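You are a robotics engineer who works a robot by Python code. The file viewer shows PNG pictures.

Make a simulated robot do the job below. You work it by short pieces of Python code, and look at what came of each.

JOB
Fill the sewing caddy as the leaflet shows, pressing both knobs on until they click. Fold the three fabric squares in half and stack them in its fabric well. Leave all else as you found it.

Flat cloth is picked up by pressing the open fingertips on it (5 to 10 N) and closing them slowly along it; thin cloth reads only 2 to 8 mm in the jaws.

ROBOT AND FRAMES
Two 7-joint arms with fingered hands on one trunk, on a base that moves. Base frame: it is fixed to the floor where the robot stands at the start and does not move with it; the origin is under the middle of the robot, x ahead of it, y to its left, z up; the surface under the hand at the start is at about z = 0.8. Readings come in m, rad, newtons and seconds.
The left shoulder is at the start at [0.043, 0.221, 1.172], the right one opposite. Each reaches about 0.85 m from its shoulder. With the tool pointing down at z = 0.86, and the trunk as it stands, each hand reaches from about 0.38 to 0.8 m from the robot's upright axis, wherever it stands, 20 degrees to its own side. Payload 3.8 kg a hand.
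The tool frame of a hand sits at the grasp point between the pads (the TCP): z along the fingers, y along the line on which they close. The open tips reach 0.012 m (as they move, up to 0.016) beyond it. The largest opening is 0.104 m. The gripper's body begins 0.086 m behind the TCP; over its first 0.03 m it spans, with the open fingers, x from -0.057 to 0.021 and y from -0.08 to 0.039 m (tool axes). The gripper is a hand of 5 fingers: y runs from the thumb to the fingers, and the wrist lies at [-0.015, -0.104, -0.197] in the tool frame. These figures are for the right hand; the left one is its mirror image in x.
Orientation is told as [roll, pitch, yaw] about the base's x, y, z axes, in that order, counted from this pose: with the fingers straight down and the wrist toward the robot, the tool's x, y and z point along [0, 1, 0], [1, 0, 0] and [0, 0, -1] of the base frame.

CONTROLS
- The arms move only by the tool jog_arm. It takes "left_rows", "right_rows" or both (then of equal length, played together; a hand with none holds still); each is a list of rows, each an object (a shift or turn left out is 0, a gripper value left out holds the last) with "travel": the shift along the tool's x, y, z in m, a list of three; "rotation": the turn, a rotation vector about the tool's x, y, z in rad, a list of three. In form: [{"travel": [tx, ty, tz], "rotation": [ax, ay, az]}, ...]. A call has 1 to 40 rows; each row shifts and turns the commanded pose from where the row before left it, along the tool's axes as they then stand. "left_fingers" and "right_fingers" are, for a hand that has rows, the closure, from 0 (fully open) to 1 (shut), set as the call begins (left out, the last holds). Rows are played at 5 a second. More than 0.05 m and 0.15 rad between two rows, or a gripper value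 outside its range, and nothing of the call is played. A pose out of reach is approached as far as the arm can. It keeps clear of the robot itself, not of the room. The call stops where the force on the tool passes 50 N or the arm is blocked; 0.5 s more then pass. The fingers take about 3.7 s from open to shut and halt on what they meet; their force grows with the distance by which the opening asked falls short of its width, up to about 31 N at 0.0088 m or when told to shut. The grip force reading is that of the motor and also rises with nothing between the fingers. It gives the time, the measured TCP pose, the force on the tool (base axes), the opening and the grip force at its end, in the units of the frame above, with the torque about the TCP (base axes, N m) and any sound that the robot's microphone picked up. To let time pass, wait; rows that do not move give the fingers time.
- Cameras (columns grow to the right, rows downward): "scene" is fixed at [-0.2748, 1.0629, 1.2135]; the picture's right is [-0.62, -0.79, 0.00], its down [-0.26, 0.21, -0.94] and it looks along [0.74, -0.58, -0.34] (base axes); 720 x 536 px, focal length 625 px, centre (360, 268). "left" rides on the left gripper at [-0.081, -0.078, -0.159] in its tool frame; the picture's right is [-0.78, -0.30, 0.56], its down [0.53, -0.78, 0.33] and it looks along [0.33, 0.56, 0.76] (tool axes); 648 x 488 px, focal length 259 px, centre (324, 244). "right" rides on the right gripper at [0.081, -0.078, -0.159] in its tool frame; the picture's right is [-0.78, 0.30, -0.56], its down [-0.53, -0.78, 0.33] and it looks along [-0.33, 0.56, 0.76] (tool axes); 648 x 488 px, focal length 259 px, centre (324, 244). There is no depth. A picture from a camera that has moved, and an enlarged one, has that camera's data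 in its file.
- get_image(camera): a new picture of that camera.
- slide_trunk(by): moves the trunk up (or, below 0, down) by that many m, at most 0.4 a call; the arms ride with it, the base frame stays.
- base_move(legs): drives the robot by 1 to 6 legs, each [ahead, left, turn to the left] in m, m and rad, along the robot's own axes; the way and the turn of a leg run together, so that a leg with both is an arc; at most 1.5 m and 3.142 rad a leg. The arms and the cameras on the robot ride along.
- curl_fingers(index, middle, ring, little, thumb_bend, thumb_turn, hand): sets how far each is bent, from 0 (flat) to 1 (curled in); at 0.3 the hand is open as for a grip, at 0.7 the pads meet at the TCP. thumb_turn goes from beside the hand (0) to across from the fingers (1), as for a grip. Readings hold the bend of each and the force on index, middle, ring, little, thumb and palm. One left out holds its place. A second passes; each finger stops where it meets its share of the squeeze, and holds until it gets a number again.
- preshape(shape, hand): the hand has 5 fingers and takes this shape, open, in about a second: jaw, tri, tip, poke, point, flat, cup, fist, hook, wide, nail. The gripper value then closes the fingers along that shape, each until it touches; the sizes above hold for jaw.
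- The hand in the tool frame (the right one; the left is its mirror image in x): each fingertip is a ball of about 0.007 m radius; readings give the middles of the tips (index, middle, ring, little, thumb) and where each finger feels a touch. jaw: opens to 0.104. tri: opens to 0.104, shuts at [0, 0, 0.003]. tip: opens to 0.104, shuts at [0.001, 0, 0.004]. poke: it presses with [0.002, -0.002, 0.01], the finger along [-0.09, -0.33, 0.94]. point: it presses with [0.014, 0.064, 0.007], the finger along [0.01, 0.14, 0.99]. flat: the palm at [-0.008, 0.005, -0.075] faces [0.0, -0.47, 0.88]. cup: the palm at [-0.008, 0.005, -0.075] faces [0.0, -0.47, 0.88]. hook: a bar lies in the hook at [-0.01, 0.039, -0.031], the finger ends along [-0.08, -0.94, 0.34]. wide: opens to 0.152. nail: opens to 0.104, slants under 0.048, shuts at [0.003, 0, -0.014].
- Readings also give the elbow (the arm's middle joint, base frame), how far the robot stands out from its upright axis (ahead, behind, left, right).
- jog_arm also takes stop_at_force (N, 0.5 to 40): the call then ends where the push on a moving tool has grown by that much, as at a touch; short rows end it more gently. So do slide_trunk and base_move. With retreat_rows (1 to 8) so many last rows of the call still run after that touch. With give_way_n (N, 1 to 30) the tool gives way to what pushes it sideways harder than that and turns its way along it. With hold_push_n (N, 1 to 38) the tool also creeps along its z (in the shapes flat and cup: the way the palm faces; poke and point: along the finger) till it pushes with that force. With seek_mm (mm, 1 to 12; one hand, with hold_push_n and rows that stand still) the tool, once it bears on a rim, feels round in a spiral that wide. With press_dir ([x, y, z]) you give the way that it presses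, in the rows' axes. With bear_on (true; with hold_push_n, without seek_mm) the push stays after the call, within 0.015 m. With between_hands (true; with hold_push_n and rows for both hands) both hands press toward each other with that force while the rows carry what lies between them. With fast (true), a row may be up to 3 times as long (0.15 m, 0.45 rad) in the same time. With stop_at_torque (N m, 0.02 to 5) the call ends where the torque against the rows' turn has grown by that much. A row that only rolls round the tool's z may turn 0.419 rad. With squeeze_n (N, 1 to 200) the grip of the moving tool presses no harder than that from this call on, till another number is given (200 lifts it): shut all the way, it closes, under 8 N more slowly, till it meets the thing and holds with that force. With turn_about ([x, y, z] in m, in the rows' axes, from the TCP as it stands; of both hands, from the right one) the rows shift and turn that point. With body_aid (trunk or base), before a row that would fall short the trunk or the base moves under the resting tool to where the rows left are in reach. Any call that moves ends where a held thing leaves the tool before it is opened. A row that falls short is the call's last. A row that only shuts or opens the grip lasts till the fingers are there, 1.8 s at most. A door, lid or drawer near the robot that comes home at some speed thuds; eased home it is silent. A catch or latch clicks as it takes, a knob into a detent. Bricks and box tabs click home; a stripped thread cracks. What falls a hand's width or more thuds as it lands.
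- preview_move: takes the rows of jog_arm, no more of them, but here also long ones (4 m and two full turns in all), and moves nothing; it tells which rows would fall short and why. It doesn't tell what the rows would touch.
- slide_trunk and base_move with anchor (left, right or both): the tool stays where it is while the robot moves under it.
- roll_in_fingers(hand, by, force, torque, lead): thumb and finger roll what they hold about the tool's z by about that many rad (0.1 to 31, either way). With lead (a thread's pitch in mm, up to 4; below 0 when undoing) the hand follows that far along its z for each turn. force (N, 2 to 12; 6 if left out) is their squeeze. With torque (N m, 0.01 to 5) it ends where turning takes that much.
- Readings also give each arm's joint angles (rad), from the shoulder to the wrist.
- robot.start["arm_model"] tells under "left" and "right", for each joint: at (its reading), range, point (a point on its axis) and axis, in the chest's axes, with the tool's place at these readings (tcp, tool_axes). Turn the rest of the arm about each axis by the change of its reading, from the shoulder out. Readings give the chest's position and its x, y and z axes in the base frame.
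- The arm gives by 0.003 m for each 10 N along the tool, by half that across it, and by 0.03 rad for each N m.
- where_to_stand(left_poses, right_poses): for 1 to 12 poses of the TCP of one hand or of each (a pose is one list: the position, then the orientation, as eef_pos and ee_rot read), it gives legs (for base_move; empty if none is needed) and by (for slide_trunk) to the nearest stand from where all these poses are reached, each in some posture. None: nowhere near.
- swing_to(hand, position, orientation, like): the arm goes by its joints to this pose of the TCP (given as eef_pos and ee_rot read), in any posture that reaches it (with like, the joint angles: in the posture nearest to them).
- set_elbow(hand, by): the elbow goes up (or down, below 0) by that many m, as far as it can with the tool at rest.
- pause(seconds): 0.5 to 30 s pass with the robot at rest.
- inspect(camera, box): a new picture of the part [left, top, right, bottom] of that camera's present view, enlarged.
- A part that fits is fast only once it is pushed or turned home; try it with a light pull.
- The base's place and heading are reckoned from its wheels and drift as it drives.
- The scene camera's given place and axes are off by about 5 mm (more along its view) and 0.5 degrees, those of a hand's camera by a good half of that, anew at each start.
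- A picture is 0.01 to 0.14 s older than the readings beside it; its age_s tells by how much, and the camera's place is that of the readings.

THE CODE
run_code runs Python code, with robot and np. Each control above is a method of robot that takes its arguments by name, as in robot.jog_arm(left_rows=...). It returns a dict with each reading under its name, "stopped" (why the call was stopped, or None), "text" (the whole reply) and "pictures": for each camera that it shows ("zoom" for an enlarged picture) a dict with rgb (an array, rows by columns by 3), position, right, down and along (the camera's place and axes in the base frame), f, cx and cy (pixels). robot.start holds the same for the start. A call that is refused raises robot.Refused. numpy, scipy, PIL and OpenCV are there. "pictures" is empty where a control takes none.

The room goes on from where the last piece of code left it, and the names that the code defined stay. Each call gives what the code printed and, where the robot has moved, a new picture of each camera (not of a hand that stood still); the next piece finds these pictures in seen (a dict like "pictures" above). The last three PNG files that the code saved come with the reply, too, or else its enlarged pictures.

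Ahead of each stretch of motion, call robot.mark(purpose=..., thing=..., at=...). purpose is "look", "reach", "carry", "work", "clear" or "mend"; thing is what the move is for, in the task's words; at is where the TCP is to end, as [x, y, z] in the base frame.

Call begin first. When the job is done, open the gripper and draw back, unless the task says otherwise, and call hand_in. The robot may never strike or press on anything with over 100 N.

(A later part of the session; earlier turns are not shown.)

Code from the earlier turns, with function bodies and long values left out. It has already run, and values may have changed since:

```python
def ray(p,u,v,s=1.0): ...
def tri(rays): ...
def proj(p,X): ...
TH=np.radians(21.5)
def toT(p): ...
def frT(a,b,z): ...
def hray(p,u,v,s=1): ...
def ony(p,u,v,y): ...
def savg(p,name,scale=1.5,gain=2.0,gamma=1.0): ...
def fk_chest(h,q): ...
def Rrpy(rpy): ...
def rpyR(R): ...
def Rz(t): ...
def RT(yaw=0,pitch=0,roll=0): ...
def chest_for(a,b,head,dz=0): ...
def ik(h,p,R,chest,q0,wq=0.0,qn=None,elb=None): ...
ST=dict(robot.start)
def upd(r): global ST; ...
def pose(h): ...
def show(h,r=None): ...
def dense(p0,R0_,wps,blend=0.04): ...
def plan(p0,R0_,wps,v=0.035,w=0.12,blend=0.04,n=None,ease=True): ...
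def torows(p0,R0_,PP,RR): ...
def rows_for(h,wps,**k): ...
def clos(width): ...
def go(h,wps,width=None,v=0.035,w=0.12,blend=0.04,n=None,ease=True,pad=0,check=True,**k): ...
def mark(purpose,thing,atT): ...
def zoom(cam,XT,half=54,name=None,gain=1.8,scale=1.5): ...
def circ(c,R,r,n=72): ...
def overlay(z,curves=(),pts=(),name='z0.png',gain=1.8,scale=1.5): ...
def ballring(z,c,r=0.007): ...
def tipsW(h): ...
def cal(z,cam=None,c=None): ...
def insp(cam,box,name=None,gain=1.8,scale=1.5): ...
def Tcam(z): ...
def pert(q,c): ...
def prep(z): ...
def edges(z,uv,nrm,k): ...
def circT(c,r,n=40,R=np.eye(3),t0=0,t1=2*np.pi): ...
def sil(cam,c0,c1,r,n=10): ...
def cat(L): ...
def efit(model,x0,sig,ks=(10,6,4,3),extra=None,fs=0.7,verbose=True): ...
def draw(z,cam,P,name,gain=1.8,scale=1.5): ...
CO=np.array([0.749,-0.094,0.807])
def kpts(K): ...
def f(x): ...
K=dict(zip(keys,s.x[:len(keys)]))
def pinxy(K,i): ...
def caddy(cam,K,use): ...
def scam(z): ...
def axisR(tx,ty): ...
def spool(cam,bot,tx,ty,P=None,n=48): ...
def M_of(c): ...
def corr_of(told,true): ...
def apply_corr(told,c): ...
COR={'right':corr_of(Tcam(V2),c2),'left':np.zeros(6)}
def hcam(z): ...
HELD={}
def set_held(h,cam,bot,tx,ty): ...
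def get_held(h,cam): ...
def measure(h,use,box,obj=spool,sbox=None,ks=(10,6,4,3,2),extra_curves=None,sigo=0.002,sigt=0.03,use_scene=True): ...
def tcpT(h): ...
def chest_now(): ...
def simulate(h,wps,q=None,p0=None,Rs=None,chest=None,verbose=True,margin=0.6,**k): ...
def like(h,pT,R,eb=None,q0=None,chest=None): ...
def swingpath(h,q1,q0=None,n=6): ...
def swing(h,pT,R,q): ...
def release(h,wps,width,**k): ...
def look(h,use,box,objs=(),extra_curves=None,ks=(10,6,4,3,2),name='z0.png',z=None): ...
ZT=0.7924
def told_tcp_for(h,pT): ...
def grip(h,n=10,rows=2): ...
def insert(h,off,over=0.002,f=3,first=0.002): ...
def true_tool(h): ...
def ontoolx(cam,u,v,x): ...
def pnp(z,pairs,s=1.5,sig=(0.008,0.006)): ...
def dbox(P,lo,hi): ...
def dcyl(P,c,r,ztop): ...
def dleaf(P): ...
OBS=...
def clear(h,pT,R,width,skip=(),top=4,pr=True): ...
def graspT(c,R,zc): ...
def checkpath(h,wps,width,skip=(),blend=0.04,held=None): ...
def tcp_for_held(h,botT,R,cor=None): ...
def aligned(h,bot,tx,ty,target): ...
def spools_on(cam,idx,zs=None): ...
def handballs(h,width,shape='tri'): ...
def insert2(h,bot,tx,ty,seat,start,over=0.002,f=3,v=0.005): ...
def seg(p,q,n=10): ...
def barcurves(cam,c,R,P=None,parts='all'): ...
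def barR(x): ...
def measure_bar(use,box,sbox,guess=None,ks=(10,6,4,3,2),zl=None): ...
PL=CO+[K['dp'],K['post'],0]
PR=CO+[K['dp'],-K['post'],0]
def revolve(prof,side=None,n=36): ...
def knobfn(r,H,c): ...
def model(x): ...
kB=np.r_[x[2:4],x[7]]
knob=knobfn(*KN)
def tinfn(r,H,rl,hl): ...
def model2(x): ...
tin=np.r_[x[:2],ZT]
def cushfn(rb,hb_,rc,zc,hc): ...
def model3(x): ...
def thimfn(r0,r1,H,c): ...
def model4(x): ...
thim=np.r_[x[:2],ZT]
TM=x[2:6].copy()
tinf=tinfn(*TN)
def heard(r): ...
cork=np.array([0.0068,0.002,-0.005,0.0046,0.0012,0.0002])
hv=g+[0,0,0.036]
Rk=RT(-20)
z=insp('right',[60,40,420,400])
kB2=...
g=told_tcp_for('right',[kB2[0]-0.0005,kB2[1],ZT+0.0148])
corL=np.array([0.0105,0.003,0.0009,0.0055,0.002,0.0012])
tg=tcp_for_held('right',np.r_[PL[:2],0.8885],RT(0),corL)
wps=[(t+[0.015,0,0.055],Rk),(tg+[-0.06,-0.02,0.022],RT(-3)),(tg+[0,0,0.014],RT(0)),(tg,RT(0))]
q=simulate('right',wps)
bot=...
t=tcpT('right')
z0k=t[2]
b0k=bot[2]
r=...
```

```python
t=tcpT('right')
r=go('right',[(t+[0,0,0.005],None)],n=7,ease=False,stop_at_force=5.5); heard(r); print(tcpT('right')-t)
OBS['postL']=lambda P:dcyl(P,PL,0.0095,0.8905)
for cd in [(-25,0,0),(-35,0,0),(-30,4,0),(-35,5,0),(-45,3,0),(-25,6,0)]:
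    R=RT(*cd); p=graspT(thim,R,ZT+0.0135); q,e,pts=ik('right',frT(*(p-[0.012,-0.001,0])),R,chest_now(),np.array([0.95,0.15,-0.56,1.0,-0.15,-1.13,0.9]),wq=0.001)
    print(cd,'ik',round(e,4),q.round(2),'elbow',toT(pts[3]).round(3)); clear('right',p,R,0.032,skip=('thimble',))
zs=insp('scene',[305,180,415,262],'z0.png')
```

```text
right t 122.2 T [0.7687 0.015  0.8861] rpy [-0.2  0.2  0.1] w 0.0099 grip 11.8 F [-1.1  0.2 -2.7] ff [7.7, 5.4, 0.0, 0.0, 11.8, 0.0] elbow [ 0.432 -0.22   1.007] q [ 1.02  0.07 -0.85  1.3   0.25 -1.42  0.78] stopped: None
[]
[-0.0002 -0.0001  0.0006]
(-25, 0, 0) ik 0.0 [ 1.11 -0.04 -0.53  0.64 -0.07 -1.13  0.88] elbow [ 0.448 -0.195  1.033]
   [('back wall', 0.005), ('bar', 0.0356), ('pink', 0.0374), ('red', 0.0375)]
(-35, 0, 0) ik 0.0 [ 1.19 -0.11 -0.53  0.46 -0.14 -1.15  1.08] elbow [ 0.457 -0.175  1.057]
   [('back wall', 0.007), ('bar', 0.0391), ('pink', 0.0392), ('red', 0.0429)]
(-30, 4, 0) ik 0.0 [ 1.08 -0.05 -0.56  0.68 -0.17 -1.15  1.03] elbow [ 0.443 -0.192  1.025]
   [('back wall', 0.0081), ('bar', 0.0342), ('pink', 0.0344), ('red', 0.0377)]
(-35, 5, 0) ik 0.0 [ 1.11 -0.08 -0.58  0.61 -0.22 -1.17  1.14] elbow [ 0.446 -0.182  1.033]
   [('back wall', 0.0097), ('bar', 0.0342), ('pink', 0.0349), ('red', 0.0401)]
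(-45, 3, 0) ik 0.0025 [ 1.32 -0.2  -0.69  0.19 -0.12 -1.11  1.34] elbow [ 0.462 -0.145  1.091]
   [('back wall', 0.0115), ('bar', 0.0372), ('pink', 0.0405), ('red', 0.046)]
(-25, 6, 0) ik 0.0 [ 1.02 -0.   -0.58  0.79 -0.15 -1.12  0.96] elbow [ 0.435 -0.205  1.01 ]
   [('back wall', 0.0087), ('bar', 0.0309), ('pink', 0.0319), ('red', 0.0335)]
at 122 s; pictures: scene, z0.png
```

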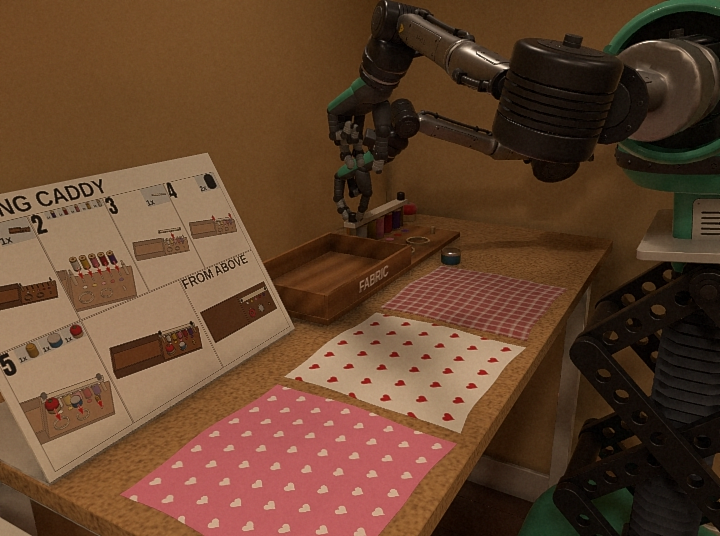

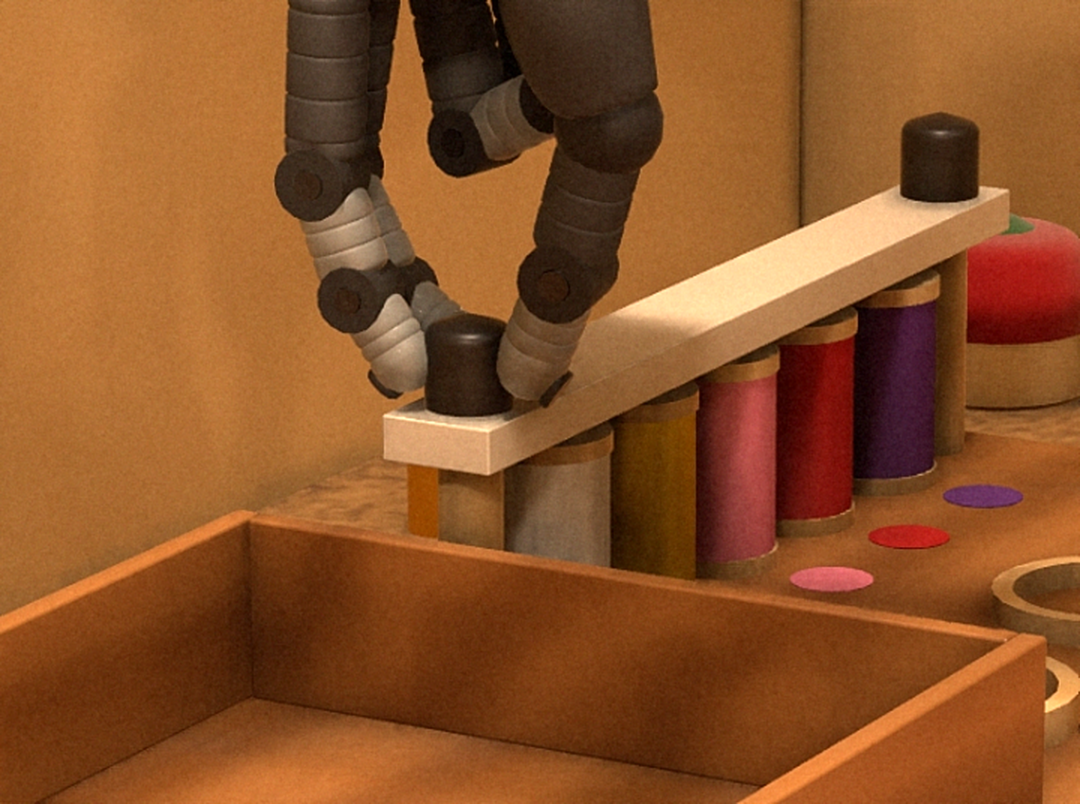

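```python
t=tcpT('right'); mark('clear','second knob',t+[0,0,0.03])
r=release('right',[(t+[0,0,0.024],None)],0.033,v=0.02,ease=False)
COR['right']=np.array([0.0125,-0.0015,0.0005,0.006,-0.001,0.0])
Rk=RT(-28,5); g=told_tcp_for('right',graspT(thim,Rk,ZT+0.0135)); t=tcpT('right')
wps=[(t+[0.015,-0.01,0.012],None),(g+[-0.012,0.015,0.10],Rk),(g+[-0.004,0,0.035],Rk)]
m=checkpath('right',wps,0.033,blend=0.03); simulate('right',wps+[(g,Rk)]); assert m>0.004
mark('reach','thimble',g)
r=go('right',wps,blend=0.03)
thimf=thimfn(*TM); barP=np.array([0.7788,-0.094,0.8708])
z=insp('right',[130,210,420,488]); zs=insp('scene',[300,165,420,255],'z1.png')
cam,(th2,)=look('right',[],None,[(thimf,thim,0.0003)],z=z,extra_curves=lambda c:[thimf(c,thim+[0,0,0.0005],0,0),barcurves(c,barP,Rz(np.pi/2))],ks=(8,6,4,3,2))
pT,RTo=true_tool('right'); print(pT, graspT(th2,Rk,ZT+0.0135)-pT)
tips=pT+np.array(ST['right_fingertips'])@RTo.T; cs=scam(zs); draw(zs,cs,np.concatenate([thimf(cs,thim,0,0)[0]]+[ballring(cs,tips[i],0.0072) for i in (0,1,4)]),'z1.png')
```

```text
right t 124.2 T [0.7695 0.0157 0.9122] rpy [-0.2  0.1  0.1] w 0.0327 grip 0.1 F [-0.6 -0.1 -0.4] ff [0.0, 0.1, 0.0, 0.0, 0.0, 0.0] elbow [ 0.438 -0.219  1.016] q [ 1.06  0.06 -0.83  1.31  0.26 -1.47  0.77] stopped: None
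path clearance [('back wall', 0.0122, [0.858, -0.13, 0.844]), ('postL', 0.0149, [0.772, 0.014, 0.914]), ('thimble', 0.021, [0.858, -0.13, 0.844]), ('bar', 0.0326, [0.772, 0.014, 0.914])]
sim q [ 1.19  0.11 -1.07  0.74  0.25 -1.13  1.2 ] elbow [ 0.455 -0.228  1.045] b range -0.25 -0.221 zmin 1.02 err 0.0001
right t 126.6 T [ 0.8577 -0.1297  0.8439] rpy [  0.   -5.  -28.1] w 0.0327 grip 0.1 F [-0.7 -0.1 -0.1] ff [0.1, 0.0, 0.0, 0.0, 0.0, 0.0] elbow [ 0.446 -0.227  1.029] q [ 1.1   0.09 -0.79  0.87  0.05 -1.26  1.07] stopped: None
edge fit: n 135 median 0.52 inliers 0.81
edge fit: n 36 median 0.31 inliers 0.89
obj [ 0.875  -0.1312  0.7924]
cor [ 0.0146 -0.0014  0.0003  0.0032  0.0071 -0.0026]
[ 0.8709 -0.1307  0.8435] [ 0.0038 -0.0003 -0.034 ]
at 127 s; pictures: scene, right, z0.png, z1.png
```

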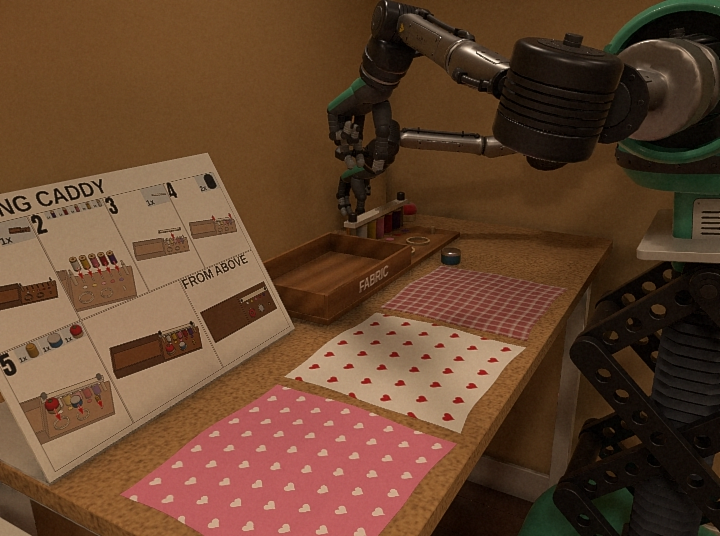

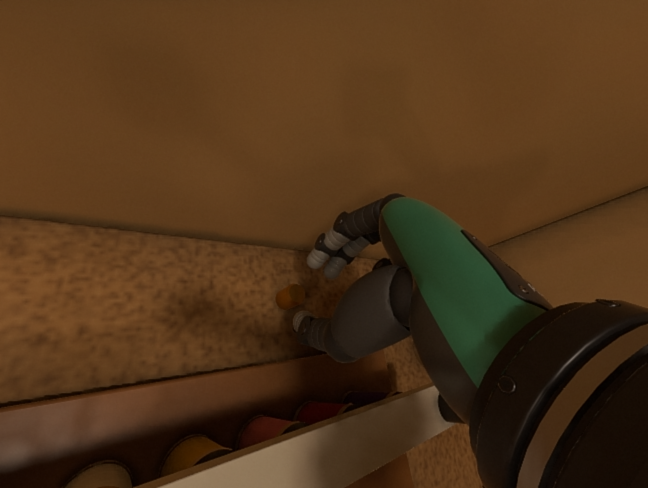

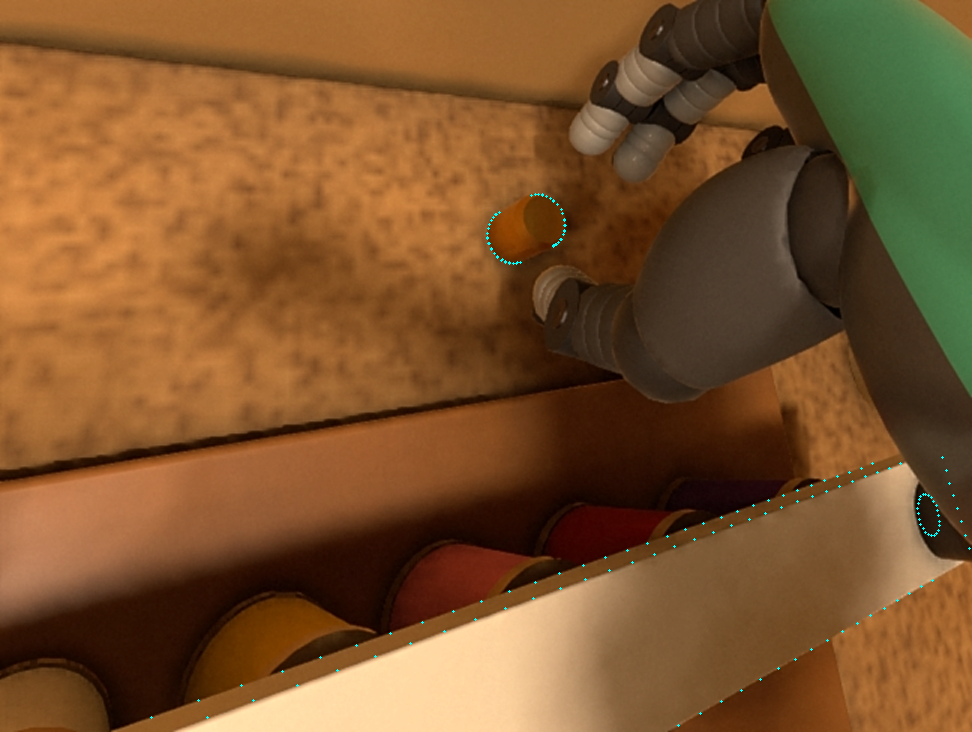

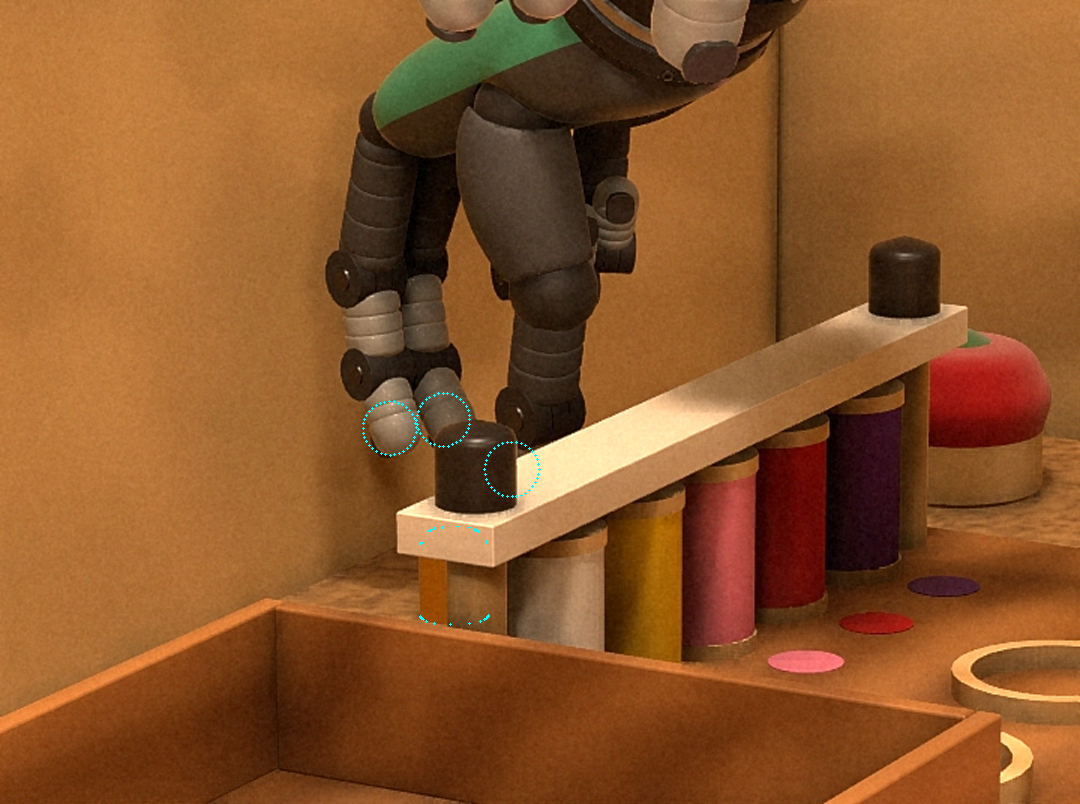

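```python
t=tcpT('right'); g=t+[0.004,-0.0003,-0.034]
r=go('right',[(np.r_[g[:2],t[2]-0.008],Rk),(g,Rk)],v=0.008,blend=0.003,ease=False,stop_at_force=4)
if not r['stopped']:
    r=grip('right',9); print(ST.get('right_touch'))
    z=insp('right',[250,230,370,350],'z0.png'); cam=hcam(z)
    b=efit(lambda x:[(z,cam,*thimf(cam,x,0,0))],th2,[0.002,0.002,0.0003],ks=(10,6,4,3)); print(b); set_held('right',cam,b,0,0)
    draw(z,cam,thimf(cam,b,0,0)[0],'z0.png')
peg=CO+[K['tha'],K['thb'],0]; corP=np.array([0.0088,-0.001,-0.001,0.005,0.001,0.001]); Rp=RT(-10,5)
tg=tcp_for_held('right',peg+[0,0,0.0156+0.008],Rp,corP); t=tcpT('right'); print(tg)
wps=[(t+[-0.003,0,0.105],Rk),(np.r_[tg[0]+0.01,tg[1]+0.015,0.915],Rp),(tg+[0,0,0.02],Rp),(tg,Rp)]
m=checkpath('right',wps,0.012,skip=('thimble',),blend=0.035,held=(np.array([[0,0,0.009]]),np.array([0.012]))); q=simulate('right',wps)
```

```text
right t 128.3 T [ 0.8617 -0.1303  0.8094] rpy [ -0.1  -5.  -28. ] w 0.0327 grip 0.1 F [ 0.2 -0.2 -0.2] ff [0.1, 0.0, 0.0, 0.0, 0.1, 0.0] elbow [ 0.446 -0.214  1.029] q [ 1.1   0.05 -0.8   0.74  0.03 -1.15  1.09] stopped: None
right t 129.8 T [ 0.8616 -0.1305  0.8095] rpy [  0.  -5. -28.] w 0.0095 grip 8.8 F [-0.1  0.2 -0.1] ff [5.1, 4.2, 0.1, 0.1, 7.7, 0.1] elbow [ 0.446 -0.214  1.029] q [ 1.1   0.05 -0.8   0.74  0.03 -1.15  1.09] stopped: None
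[[0.0091, 0.0101, 0.0043], [-0.0083, 0.0094, 0.0035], [-0.0254, -0.0064, -0.0586], [-0.0361, -0.0085, -0.0645], [0.0005, -0.0145, 0.0032]]
[[0.0058, 0.0071, 0.004], [-0.0049, 0.0062, 0.0038], None, None, [0.0009, -0.0093, 0.0034]]
edge fit: n 32 median 0.7 inliers 0.69
[ 0.8745 -0.1319  0.7926]
[ 0.6729 -0.1816  0.8486]
path clearance [('back wall', 0.013, [0.862, -0.13, 0.813]), ('bar', 0.0224, [0.777, -0.147, 0.915]), ('postR', 0.0317, [0.742, -0.154, 0.915]), ('red', 0.0354, [0.77, -0.149, 0.915])]
sim q [ 0.84  0.87 -1.02  1.99  0.38 -1.33  1.18] elbow [ 0.339 -0.427  1.027] b range -0.428 -0.217 zmin 1.023 err 0.0001
at 130 s; pictures: scene, right, z0.png
```

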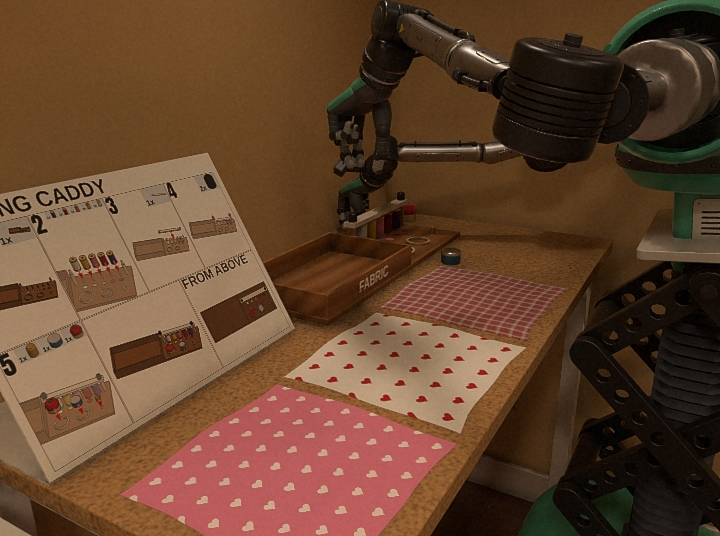

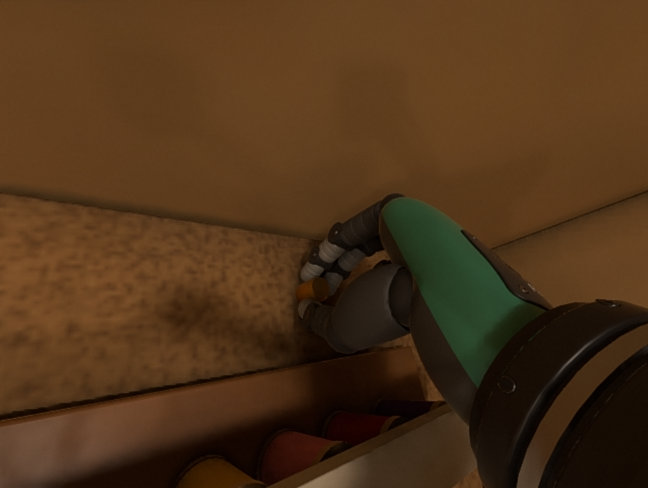

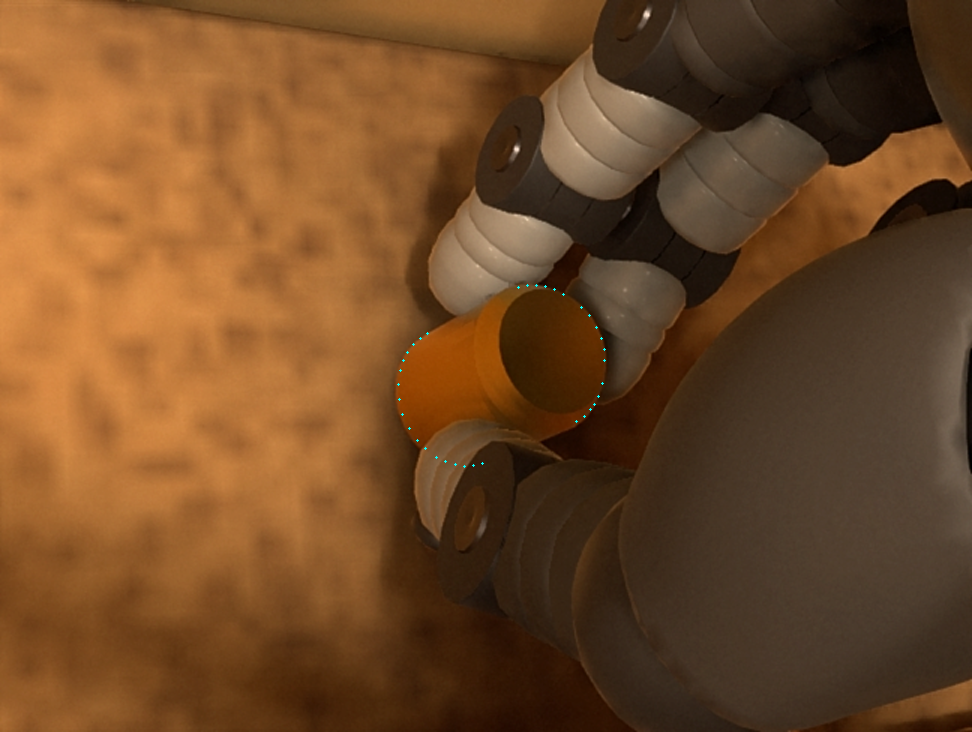

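```python
def swingclear(h,q0,q1,width,held=None,skip=(),off=(0.011,0,0)):
    cp,CR=chest_now(); P,rad=handballs(h,width); best={}
    if held is not None: P=np.r_[P,held[0]]; rad=np.r_[rad,held[1]]
    for s in np.linspace(0,1,40):
        p,R,pts,_=fk_chest(h,q0+(q1-q0)*s); pT=toT(CR@p+cp); Q=pT+np.array(off)+P@(Rz(-TH)@CR@R).T
        for k,f in OBS.items():
            if k in skip: continue
            d=float((f(Q)-rad).min())
            if d<best.get(k,(9,))[0]: best[k]=(d,pT)
    s=sorted(best.items(),key=lambda kv:kv[1][0])[:3]; print('swing clearance',[(k,round(v[0],4),v[1].round(3).tolist()) for k,v in s]); return s[0][1][0]
hb=(np.array([[0,0,0.009]]),np.array([0.012]))
for top,dz in [((0.83,-0.13,0.935),0.03),((0.80,-0.13,0.93),0.02),((0.78,-0.13,0.925),0.01)]:
    wps=[(t+[-0.003,0,0.11],Rk),(np.array(top),RT(-22,5))]
    q0=simulate('right',wps); q1=like('right',tg+[0,0,dz],Rp,eb=-0.28,q0=q0); swingclear('right',q0,q1,0.012,hb,skip=('thimble',))
```

```text
sim q [ 1.17  0.29 -0.88  1.25  0.28 -1.47  1.01] elbow [ 0.449 -0.282  1.048] b range -0.282 -0.217 zmin 1.029 err 0.0003
like [ 0.36  0.23 -0.27  2.03 -0.03 -1.54  0.47] err 0.0 elbow [ 0.286 -0.281  0.902]
swing clearance [('bar', 0.0018, [0.751, -0.111, 0.894]), ('pink', 0.0158, [0.751, -0.111, 0.894]), ('red', 0.0171, [0.744, -0.115, 0.891])]
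sim q [ 1.12  0.36 -0.9   1.42  0.29 -1.53  1.06] elbow [ 0.437 -0.303  1.037] b range -0.303 -0.217 zmin 1.029 err 0.0002
like [ 0.34  0.23 -0.27  2.02 -0.04 -1.51  0.48] err 0.0 elbow [ 0.281 -0.281  0.9  ]
swing clearance [('bar', 0.0072, [0.745, -0.109, 0.897]), ('pink', 0.0203, [0.742, -0.11, 0.896]), ('red', 0.0226, [0.736, -0.113, 0.893])]
sim q [ 1.09  0.41 -0.92  1.52  0.3  -1.57  1.11] elbow [ 0.429 -0.316  1.031] b range -0.316 -0.217 zmin 1.029 err 0.0002
like [ 0.32  0.24 -0.27  2.   -0.04 -1.48  0.48] err 0.0 elbow [ 0.276 -0.281  0.898]
swing clearance [('bar', 0.0104, [0.742, -0.108, 0.899]), ('pink', 0.0225, [0.737, -0.109, 0.896]), ('red', 0.0236, [0.722, -0.116, 0.888])]
at 130 s; pictures: none, as the robot has not moved
```

```python
mark('carry','thimble',tg-[0,0,0.024])
wps=[(t+[-0.003,0,0.115],Rk),(np.array([0.78,-0.125,0.934]),RT(-22,5))]
m=checkpath('right',wps,0.012,skip=('thimble',),blend=0.035,held=hb); assert m>0.006
r=go('right',wps,v=0.04,blend=0.035)
q1=like('right',tg+[0,0,0.012],Rp,eb=-0.28); m=swingclear('right',np.array(ST['right_joint angles']),q1,0.012,hb,skip=('thimble',)); assert m>0.008
r=swing('right',tg+[0,0,0.012],Rp,q1)
COR['right']=corP.copy()
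bot,tx,ty=measure('right',['dwh','dyel','dpink','dred','dpur','ringS','ringL'],[60,110,380,380],obj=thimf,sbox=[375,185,485,267],sigt=0.04)
zpg=insp('right',[240,250,350,340],'z2.png'); zpgs=insp('scene',[375,185,485,267])
```

```text
path clearance [('back wall', 0.013, [0.862, -0.13, 0.813]), ('bar', 0.0365, [0.861, -0.13, 0.825]), ('pink', 0.0382, [0.862, -0.13, 0.813]), ('red', 0.039, [0.862, -0.13, 0.813])]
right t 131.7 T [ 0.7792 -0.1244  0.9344] rpy [  0.2  -4.9 -21.9] w 0.0103 grip 9.2 F [ 0.1  0.1 -0.3] ff [5.0, 3.0, 0.0, 0.0, 7.9, 0.1] elbow [ 0.421 -0.289  1.006] q [ 0.99  0.3  -0.74  1.52  0.15 -1.62  0.97] stopped: None
like [ 0.33  0.23 -0.27  2.01 -0.04 -1.49  0.48] err 0.0 elbow [ 0.277 -0.28   0.898]
swing clearance [('bar', 0.0121, [0.725, -0.131, 0.889]), ('red', 0.0222, [0.719, -0.134, 0.886]), ('pink', 0.0292, [0.74, -0.123, 0.9])]
right t 133.5 T [ 0.6733 -0.1817  0.8603] rpy [  0.   -5.1 -10.3] w 0.0103 grip 9.2 F [0.5 0.  0. ] ff [5.6, 2.7, 0.0, 0.0, 7.7, 0.1] elbow [ 0.277 -0.278  0.898] q [ 0.32  0.22 -0.27  2.   -0.05 -1.48  0.48] stopped: None
edge fit: n 282 median 0.16 inliers 1.0
edge fit: n 353 median 0.18 inliers 0.95
held bottom [ 0.6815 -0.182   0.8425] tilt deg [-0.4 -0.7] cor [ 0.0088 -0.0009 -0.0015  0.0047  0.0026  0.0014]
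at 134 s; pictures: scene, right, z0.png, z1.png, z2.png
```

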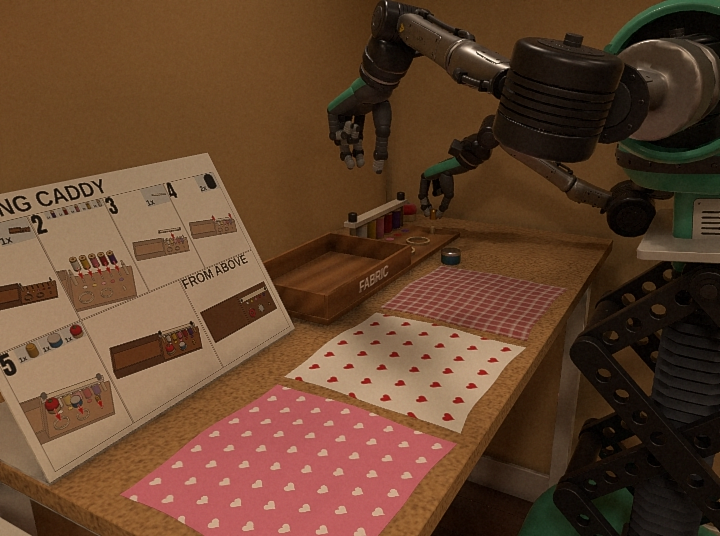

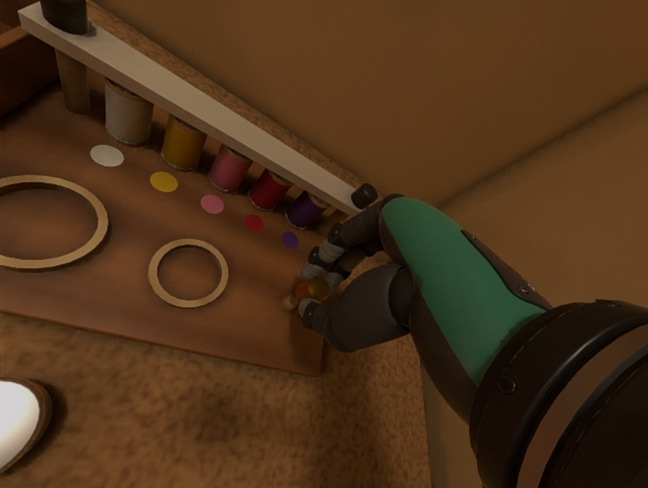

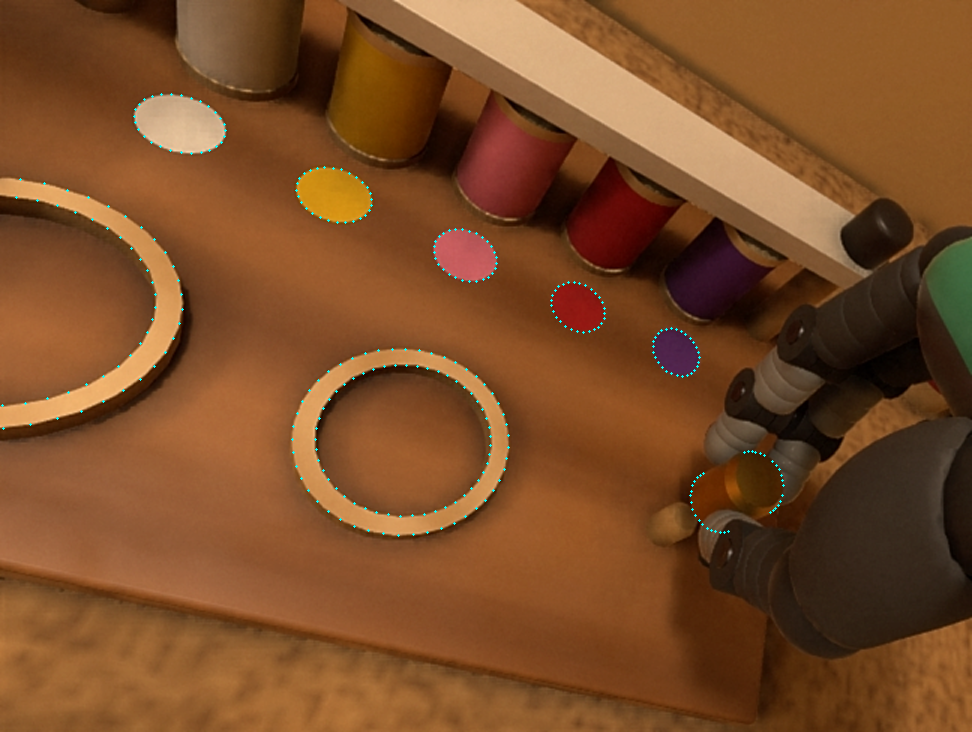

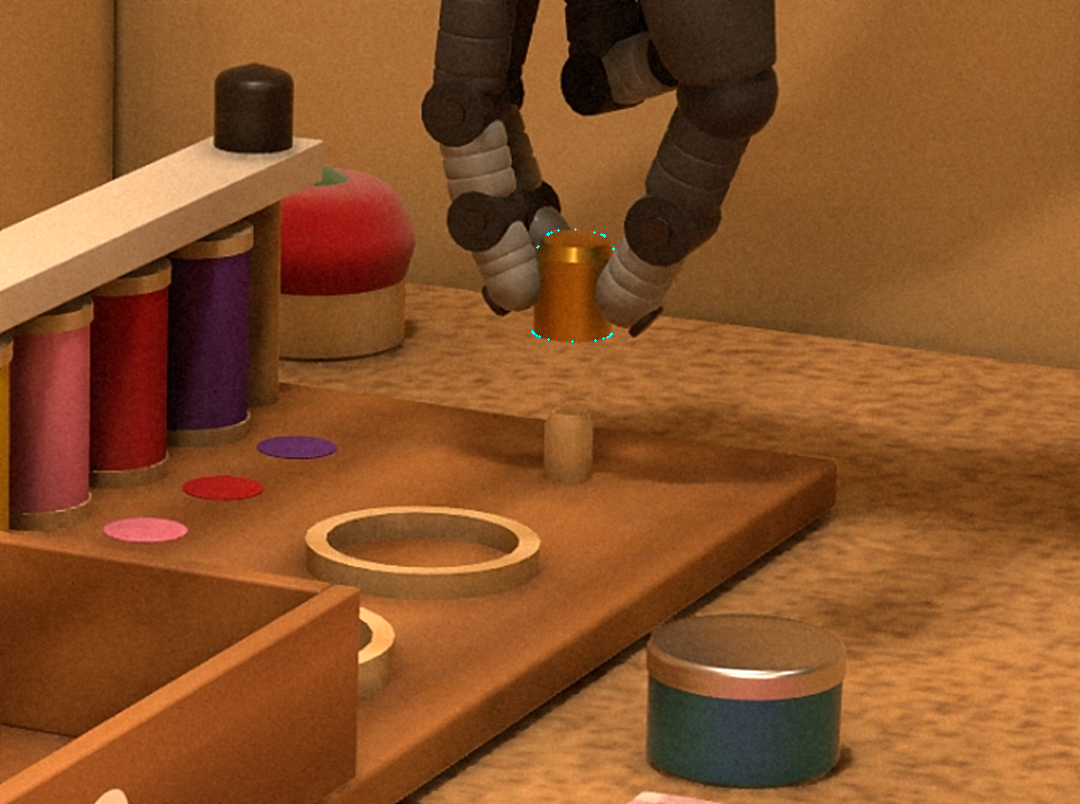

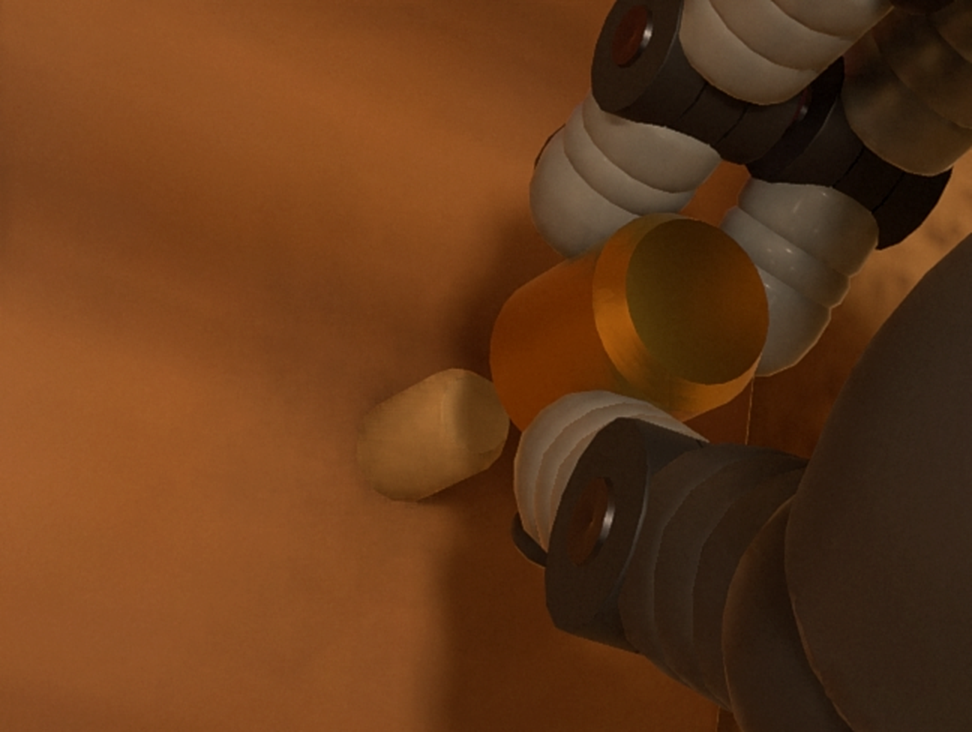

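```python
pt,e=tri([ray(hcam(zpg),483,413,1.5),ray(scam(zpgs),569,411,1.5)]); print(pt,e,peg)
peg2=np.r_[(pt[:2]+peg[:2])/2,0.8068]
assert np.linalg.norm(pt[:2]-peg[:2])<0.002
r=insert('right',peg2-bot,first=0.006,over=0.0015,f=2.5)
zs=insp('scene',[375,190,485,272],'z0.png')
```

```text
[ 0.682  -0.1832  0.8228] [0.0001 0.0001] [ 0.6815 -0.1822  0.807 ]
right t 136.0 T [ 0.6738 -0.1819  0.8257] rpy [ -0.1  -5.  -10.2] w 0.0091 grip 9.5 F [-0.3  0.1  0.9] ff [6.6, 4.1, 0.0, 0.1, 8.1, 0.0] elbow [ 0.262 -0.277  0.894] q [ 0.27  0.23 -0.28  1.95 -0.07 -1.39  0.5 ] stopped: stopped in row 8 (right hand): the force on the tool changed by as much as was asked; the commanded pose now lies on the row's line, as far along as the tool got
aim [ 0.6736 -0.1824  0.8231] went [ 0.0005 -0.0002 -0.0346] wanted [ 0.0002 -0.0007 -0.0357]
at 136 s; pictures: scene, right, z0.png
```

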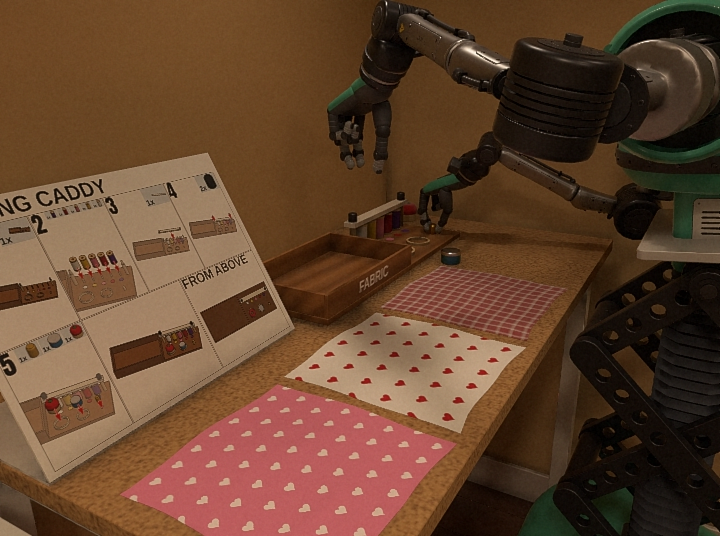

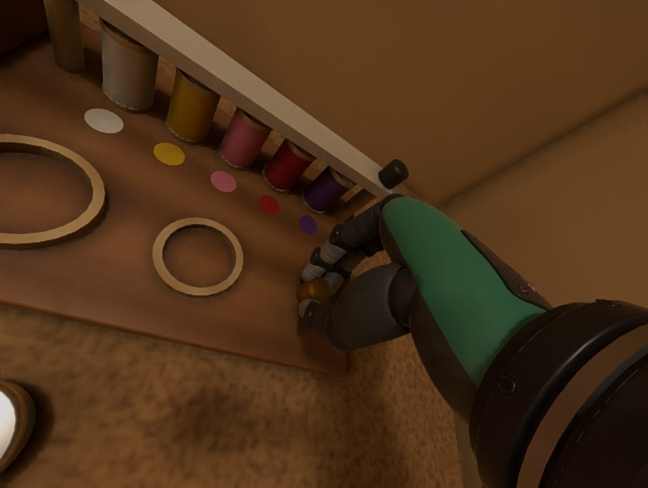

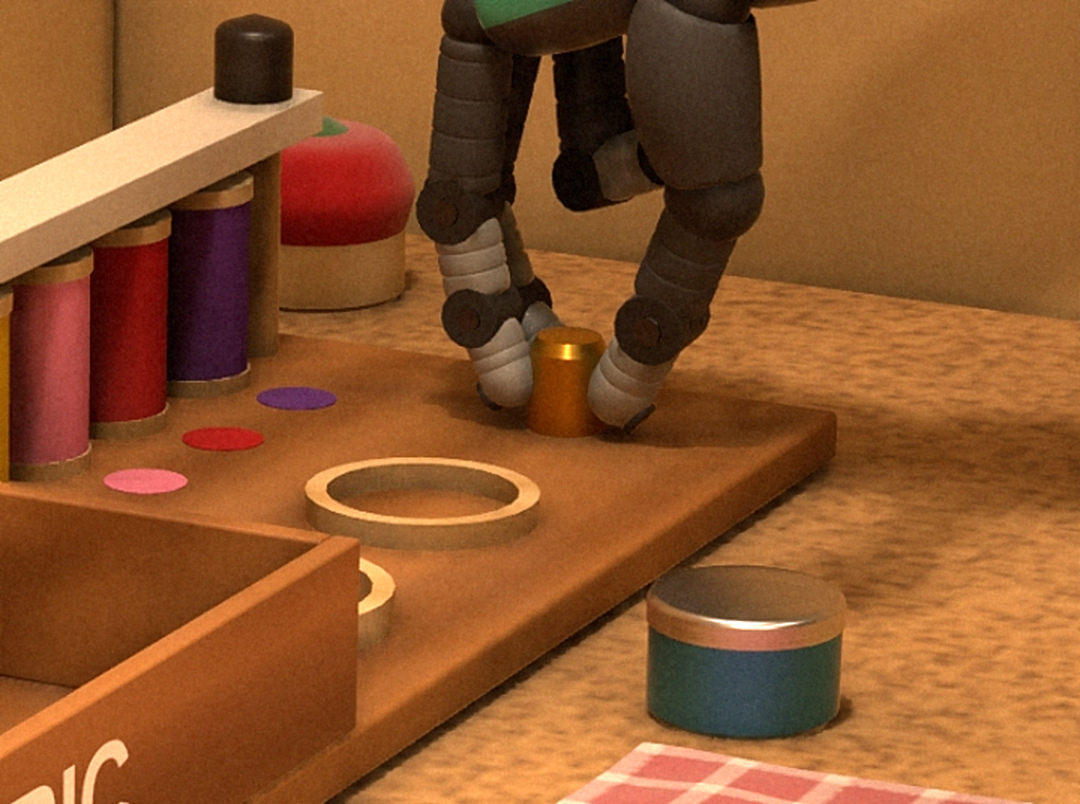

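```python
OBS['thimble']=lambda P:dcyl(P,peg2,0.0095,0.831)
t=tcpT('right'); mark('clear','thimble',t+[0,0,0.03])
r=release('right',[(t+[0,0,0.028],None)],0.06,v=0.02,ease=False)
COR['right']=np.array([0.007,0.003,-0.004,0.0046,0.0012,0.0002]); Rk=RT(-5)
g=told_tcp_for('right',[tin[0],tin[1],ZT+0.0202]); t=tcpT('right')
wps=[(t+[-0.02,0.025,0.012],RT(-8,3)),(g+[0,0,0.045],Rk),(g+[0,0,0.03],Rk)]
m=checkpath('right',wps,0.06); q=simulate('right',wps+[(g,Rk)]); assert m>0.005
cp_,CR_=chest_now(); eb=toT(CR_@fk_chest('right',q)[2][3]+cp_)[1]; assert eb>-0.33
mark('reach','tin',g)
r=go('right',wps)
z=insp('right',[120,90,420,400])
cam,(tin2,)=look('right',['ringS','ringL','dwh','dyel','dpink'],None,[(tinf,tin+[0,0,0.0005],0.0003)],z=z,ks=(10,6,4,3,2))
print(true_tool('right')[0])
```

```text
right t 138.2 T [ 0.6735 -0.1823  0.8532] rpy [ -0.1  -5.1 -10.3] w 0.0604 grip 0.0 F [-0.3  0.4 -0.4] ff [0.1, 0.1, 0.0, 0.0, 0.1, 0.0] elbow [ 0.273 -0.278  0.897] q [ 0.31  0.22 -0.27  2.   -0.06 -1.46  0.48] stopped: None
path clearance [('tin', 0.0178, [0.575, -0.05, 0.847]), ('thimble', 0.0199, [0.664, -0.171, 0.859]), ('bar', 0.0308, [0.671, -0.179, 0.855]), ('pur', 0.0321, [0.671, -0.179, 0.855])]
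sim q [ 0.19  0.15 -0.62  2.1  -0.25 -1.58  0.67] elbow [ 0.235 -0.247  0.884] b range -0.276 -0.237 zmin 0.884 err 0.0001
right t 140.0 T [ 0.5735 -0.0502  0.847 ] rpy [ 0.1  0.1 -4.7] w 0.0604 grip 0.1 F [-0.  -0.1  0.3] ff [0.0, 0.0, 0.0, 0.1, 0.0, 0.0] elbow [ 0.265 -0.267  0.893] q [ 0.3   0.22 -0.67  2.15 -0.16 -1.69  0.74] stopped: None
edge fit: n 252 median 0.11 inliers 0.9
edge fit: n 46 median 0.24 inliers 0.89
obj [ 0.5813 -0.0466  0.7929]
cor [ 0.0065  0.0023 -0.0037  0.0036  0.0036  0.0009]
[ 0.5795 -0.0472  0.8428]
at 140 s; pictures: scene, right, z0.png
```

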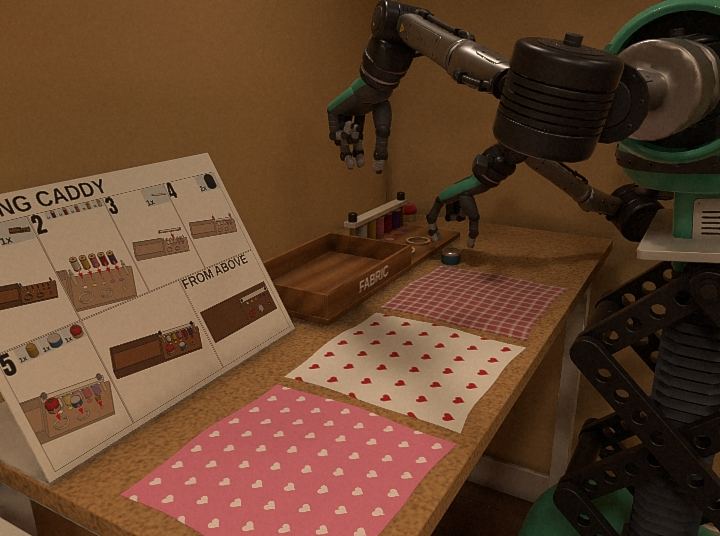

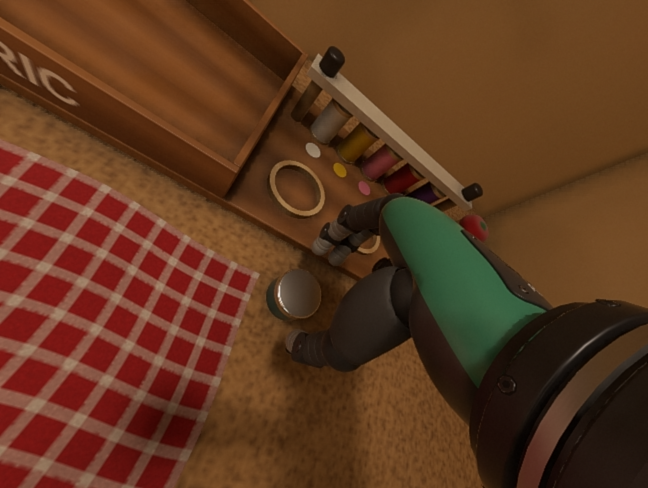

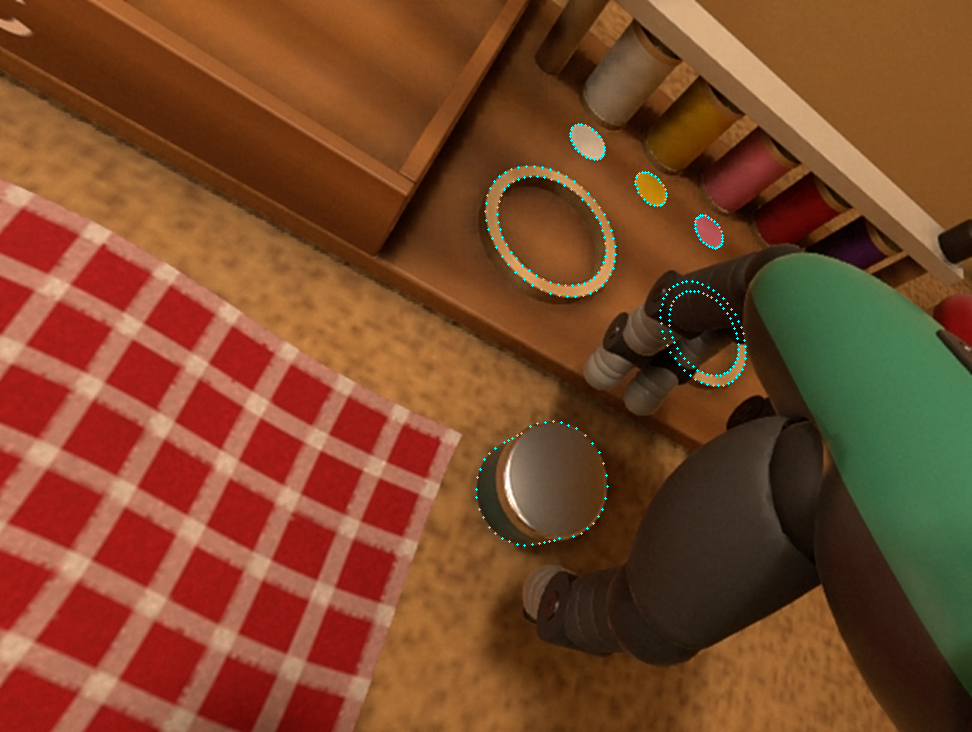

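```python
g=told_tcp_for('right',[tin2[0],tin2[1],ZT+0.0202])
r=go('right',[(g+[0,0,0.018],Rk),(g,Rk)],v=0.014)
r=grip('right',10); print(ST.get('right_touch'))
assert 0.028<ST['right_width']<0.044
z=insp('right',[240,220,380,360]); cam=hcam(z)
b=efit(lambda x:[(z,cam,*tinf(cam,x,0,0))],tin2,[0.002,0.002,0.0003],ks=(10,6,4,3)); print(b); set_held('right',cam,b,0,0)
ringS=CO+[K['rSa'],K['rSb'],0]; corP=np.array([0.0085,0.001,-0.0015,0.0047,0.0026,0.0012])
tg=tcp_for_held('right',ringS+[0,0,0.014],Rk,corP); t=tcpT('right'); print(tg)
wps=[(t+[0,0,0.045],Rk),(tg+[0,0,0.018],Rk),(tg,Rk)]
OBS.pop('tin'); m=checkpath('right',wps,0.036,blend=0.025); q=simulate('right',wps); assert m>0.005
mark('carry','tin',tg-[0,0,0.014])
r=go('right',wps,blend=0.025)
COR['right']=corP.copy()
bot,tx,ty=measure('right',['dwh','dyel','dpink','ringL'],[120,130,400,380],obj=tinf,sbox=[365,195,475,277],sigt=0.03)
print('off',ringS-bot)
```

```text
right t 141.2 T [ 0.5756 -0.0494  0.817 ] rpy [ 0.1  0.1 -4.7] w 0.0604 grip 0.0 F [-0.2  0.1 -0.1] ff [0.0, 0.0, 0.0, 0.0, 0.1, 0.0] elbow [ 0.253 -0.271  0.891] q [ 0.26  0.24 -0.68  2.1  -0.18 -1.6   0.77] stopped: None
right t 142.9 T [ 0.5756 -0.0495  0.8171] rpy [ 0.1  0.1 -4.7] w 0.0327 grip 10.0 F [-0.3  0.4  0.4] ff [5.6, 3.8, 0.0, 0.1, 9.8, 0.0] elbow [ 0.253 -0.271  0.891] q [ 0.26  0.24 -0.68  2.1  -0.18 -1.6   0.77] stopped: None
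[[0.009, 0.0219, 0.004], [-0.0091, 0.0221, 0.0036], [-0.0248, -0.0077, -0.0579], [-0.0364, -0.0078, -0.065], [0.0007, -0.0252, 0.0029]]
[[0.0063, 0.0169, 0.004], [-0.0071, 0.0177, 0.0027], None, None, [0.0002, -0.0209, 0.0031]]
edge fit: n 38 median 0.96 inliers 0.5
[ 0.5796 -0.0471  0.7931]
[ 0.6751 -0.1013  0.8428]
path clearance [('bar', 0.0268, [0.675, -0.101, 0.843]), ('pink', 0.0309, [0.675, -0.101, 0.843]), ('red', 0.0318, [0.675, -0.101, 0.843]), ('yel', 0.0451, [0.675, -0.101, 0.843])]
sim q [ 0.46  0.2  -0.48  1.86 -0.01 -1.53  0.58] elbow [ 0.312 -0.264  0.909] b range -0.269 -0.247 zmin 0.889 err 0.0
right t 144.7 T [ 0.6749 -0.1023  0.8432] rpy [-0.5  0.  -5.2] w 0.0312 grip 9.9 F [-0.4  0.1 -0.3] ff [5.8, 4.1, 0.1, 0.1, 10.1, 0.1] elbow [ 0.315 -0.272  0.913] q [ 0.48  0.22 -0.5   1.87  0.   -1.54  0.61] stopped: None
edge fit: n 180 median 0.14 inliers 1.0
edge fit: n 266 median 0.21 inliers 0.87
held bottom [ 0.6808 -0.1007  0.8218] tilt deg [-0.6  1.3] cor [ 0.0092  0.0007 -0.0023  0.0051  0.0038  0.0007]
off [ 0.0006  0.0007 -0.0148]
at 145 s; pictures: scene, right, z0.png, z1.png
```

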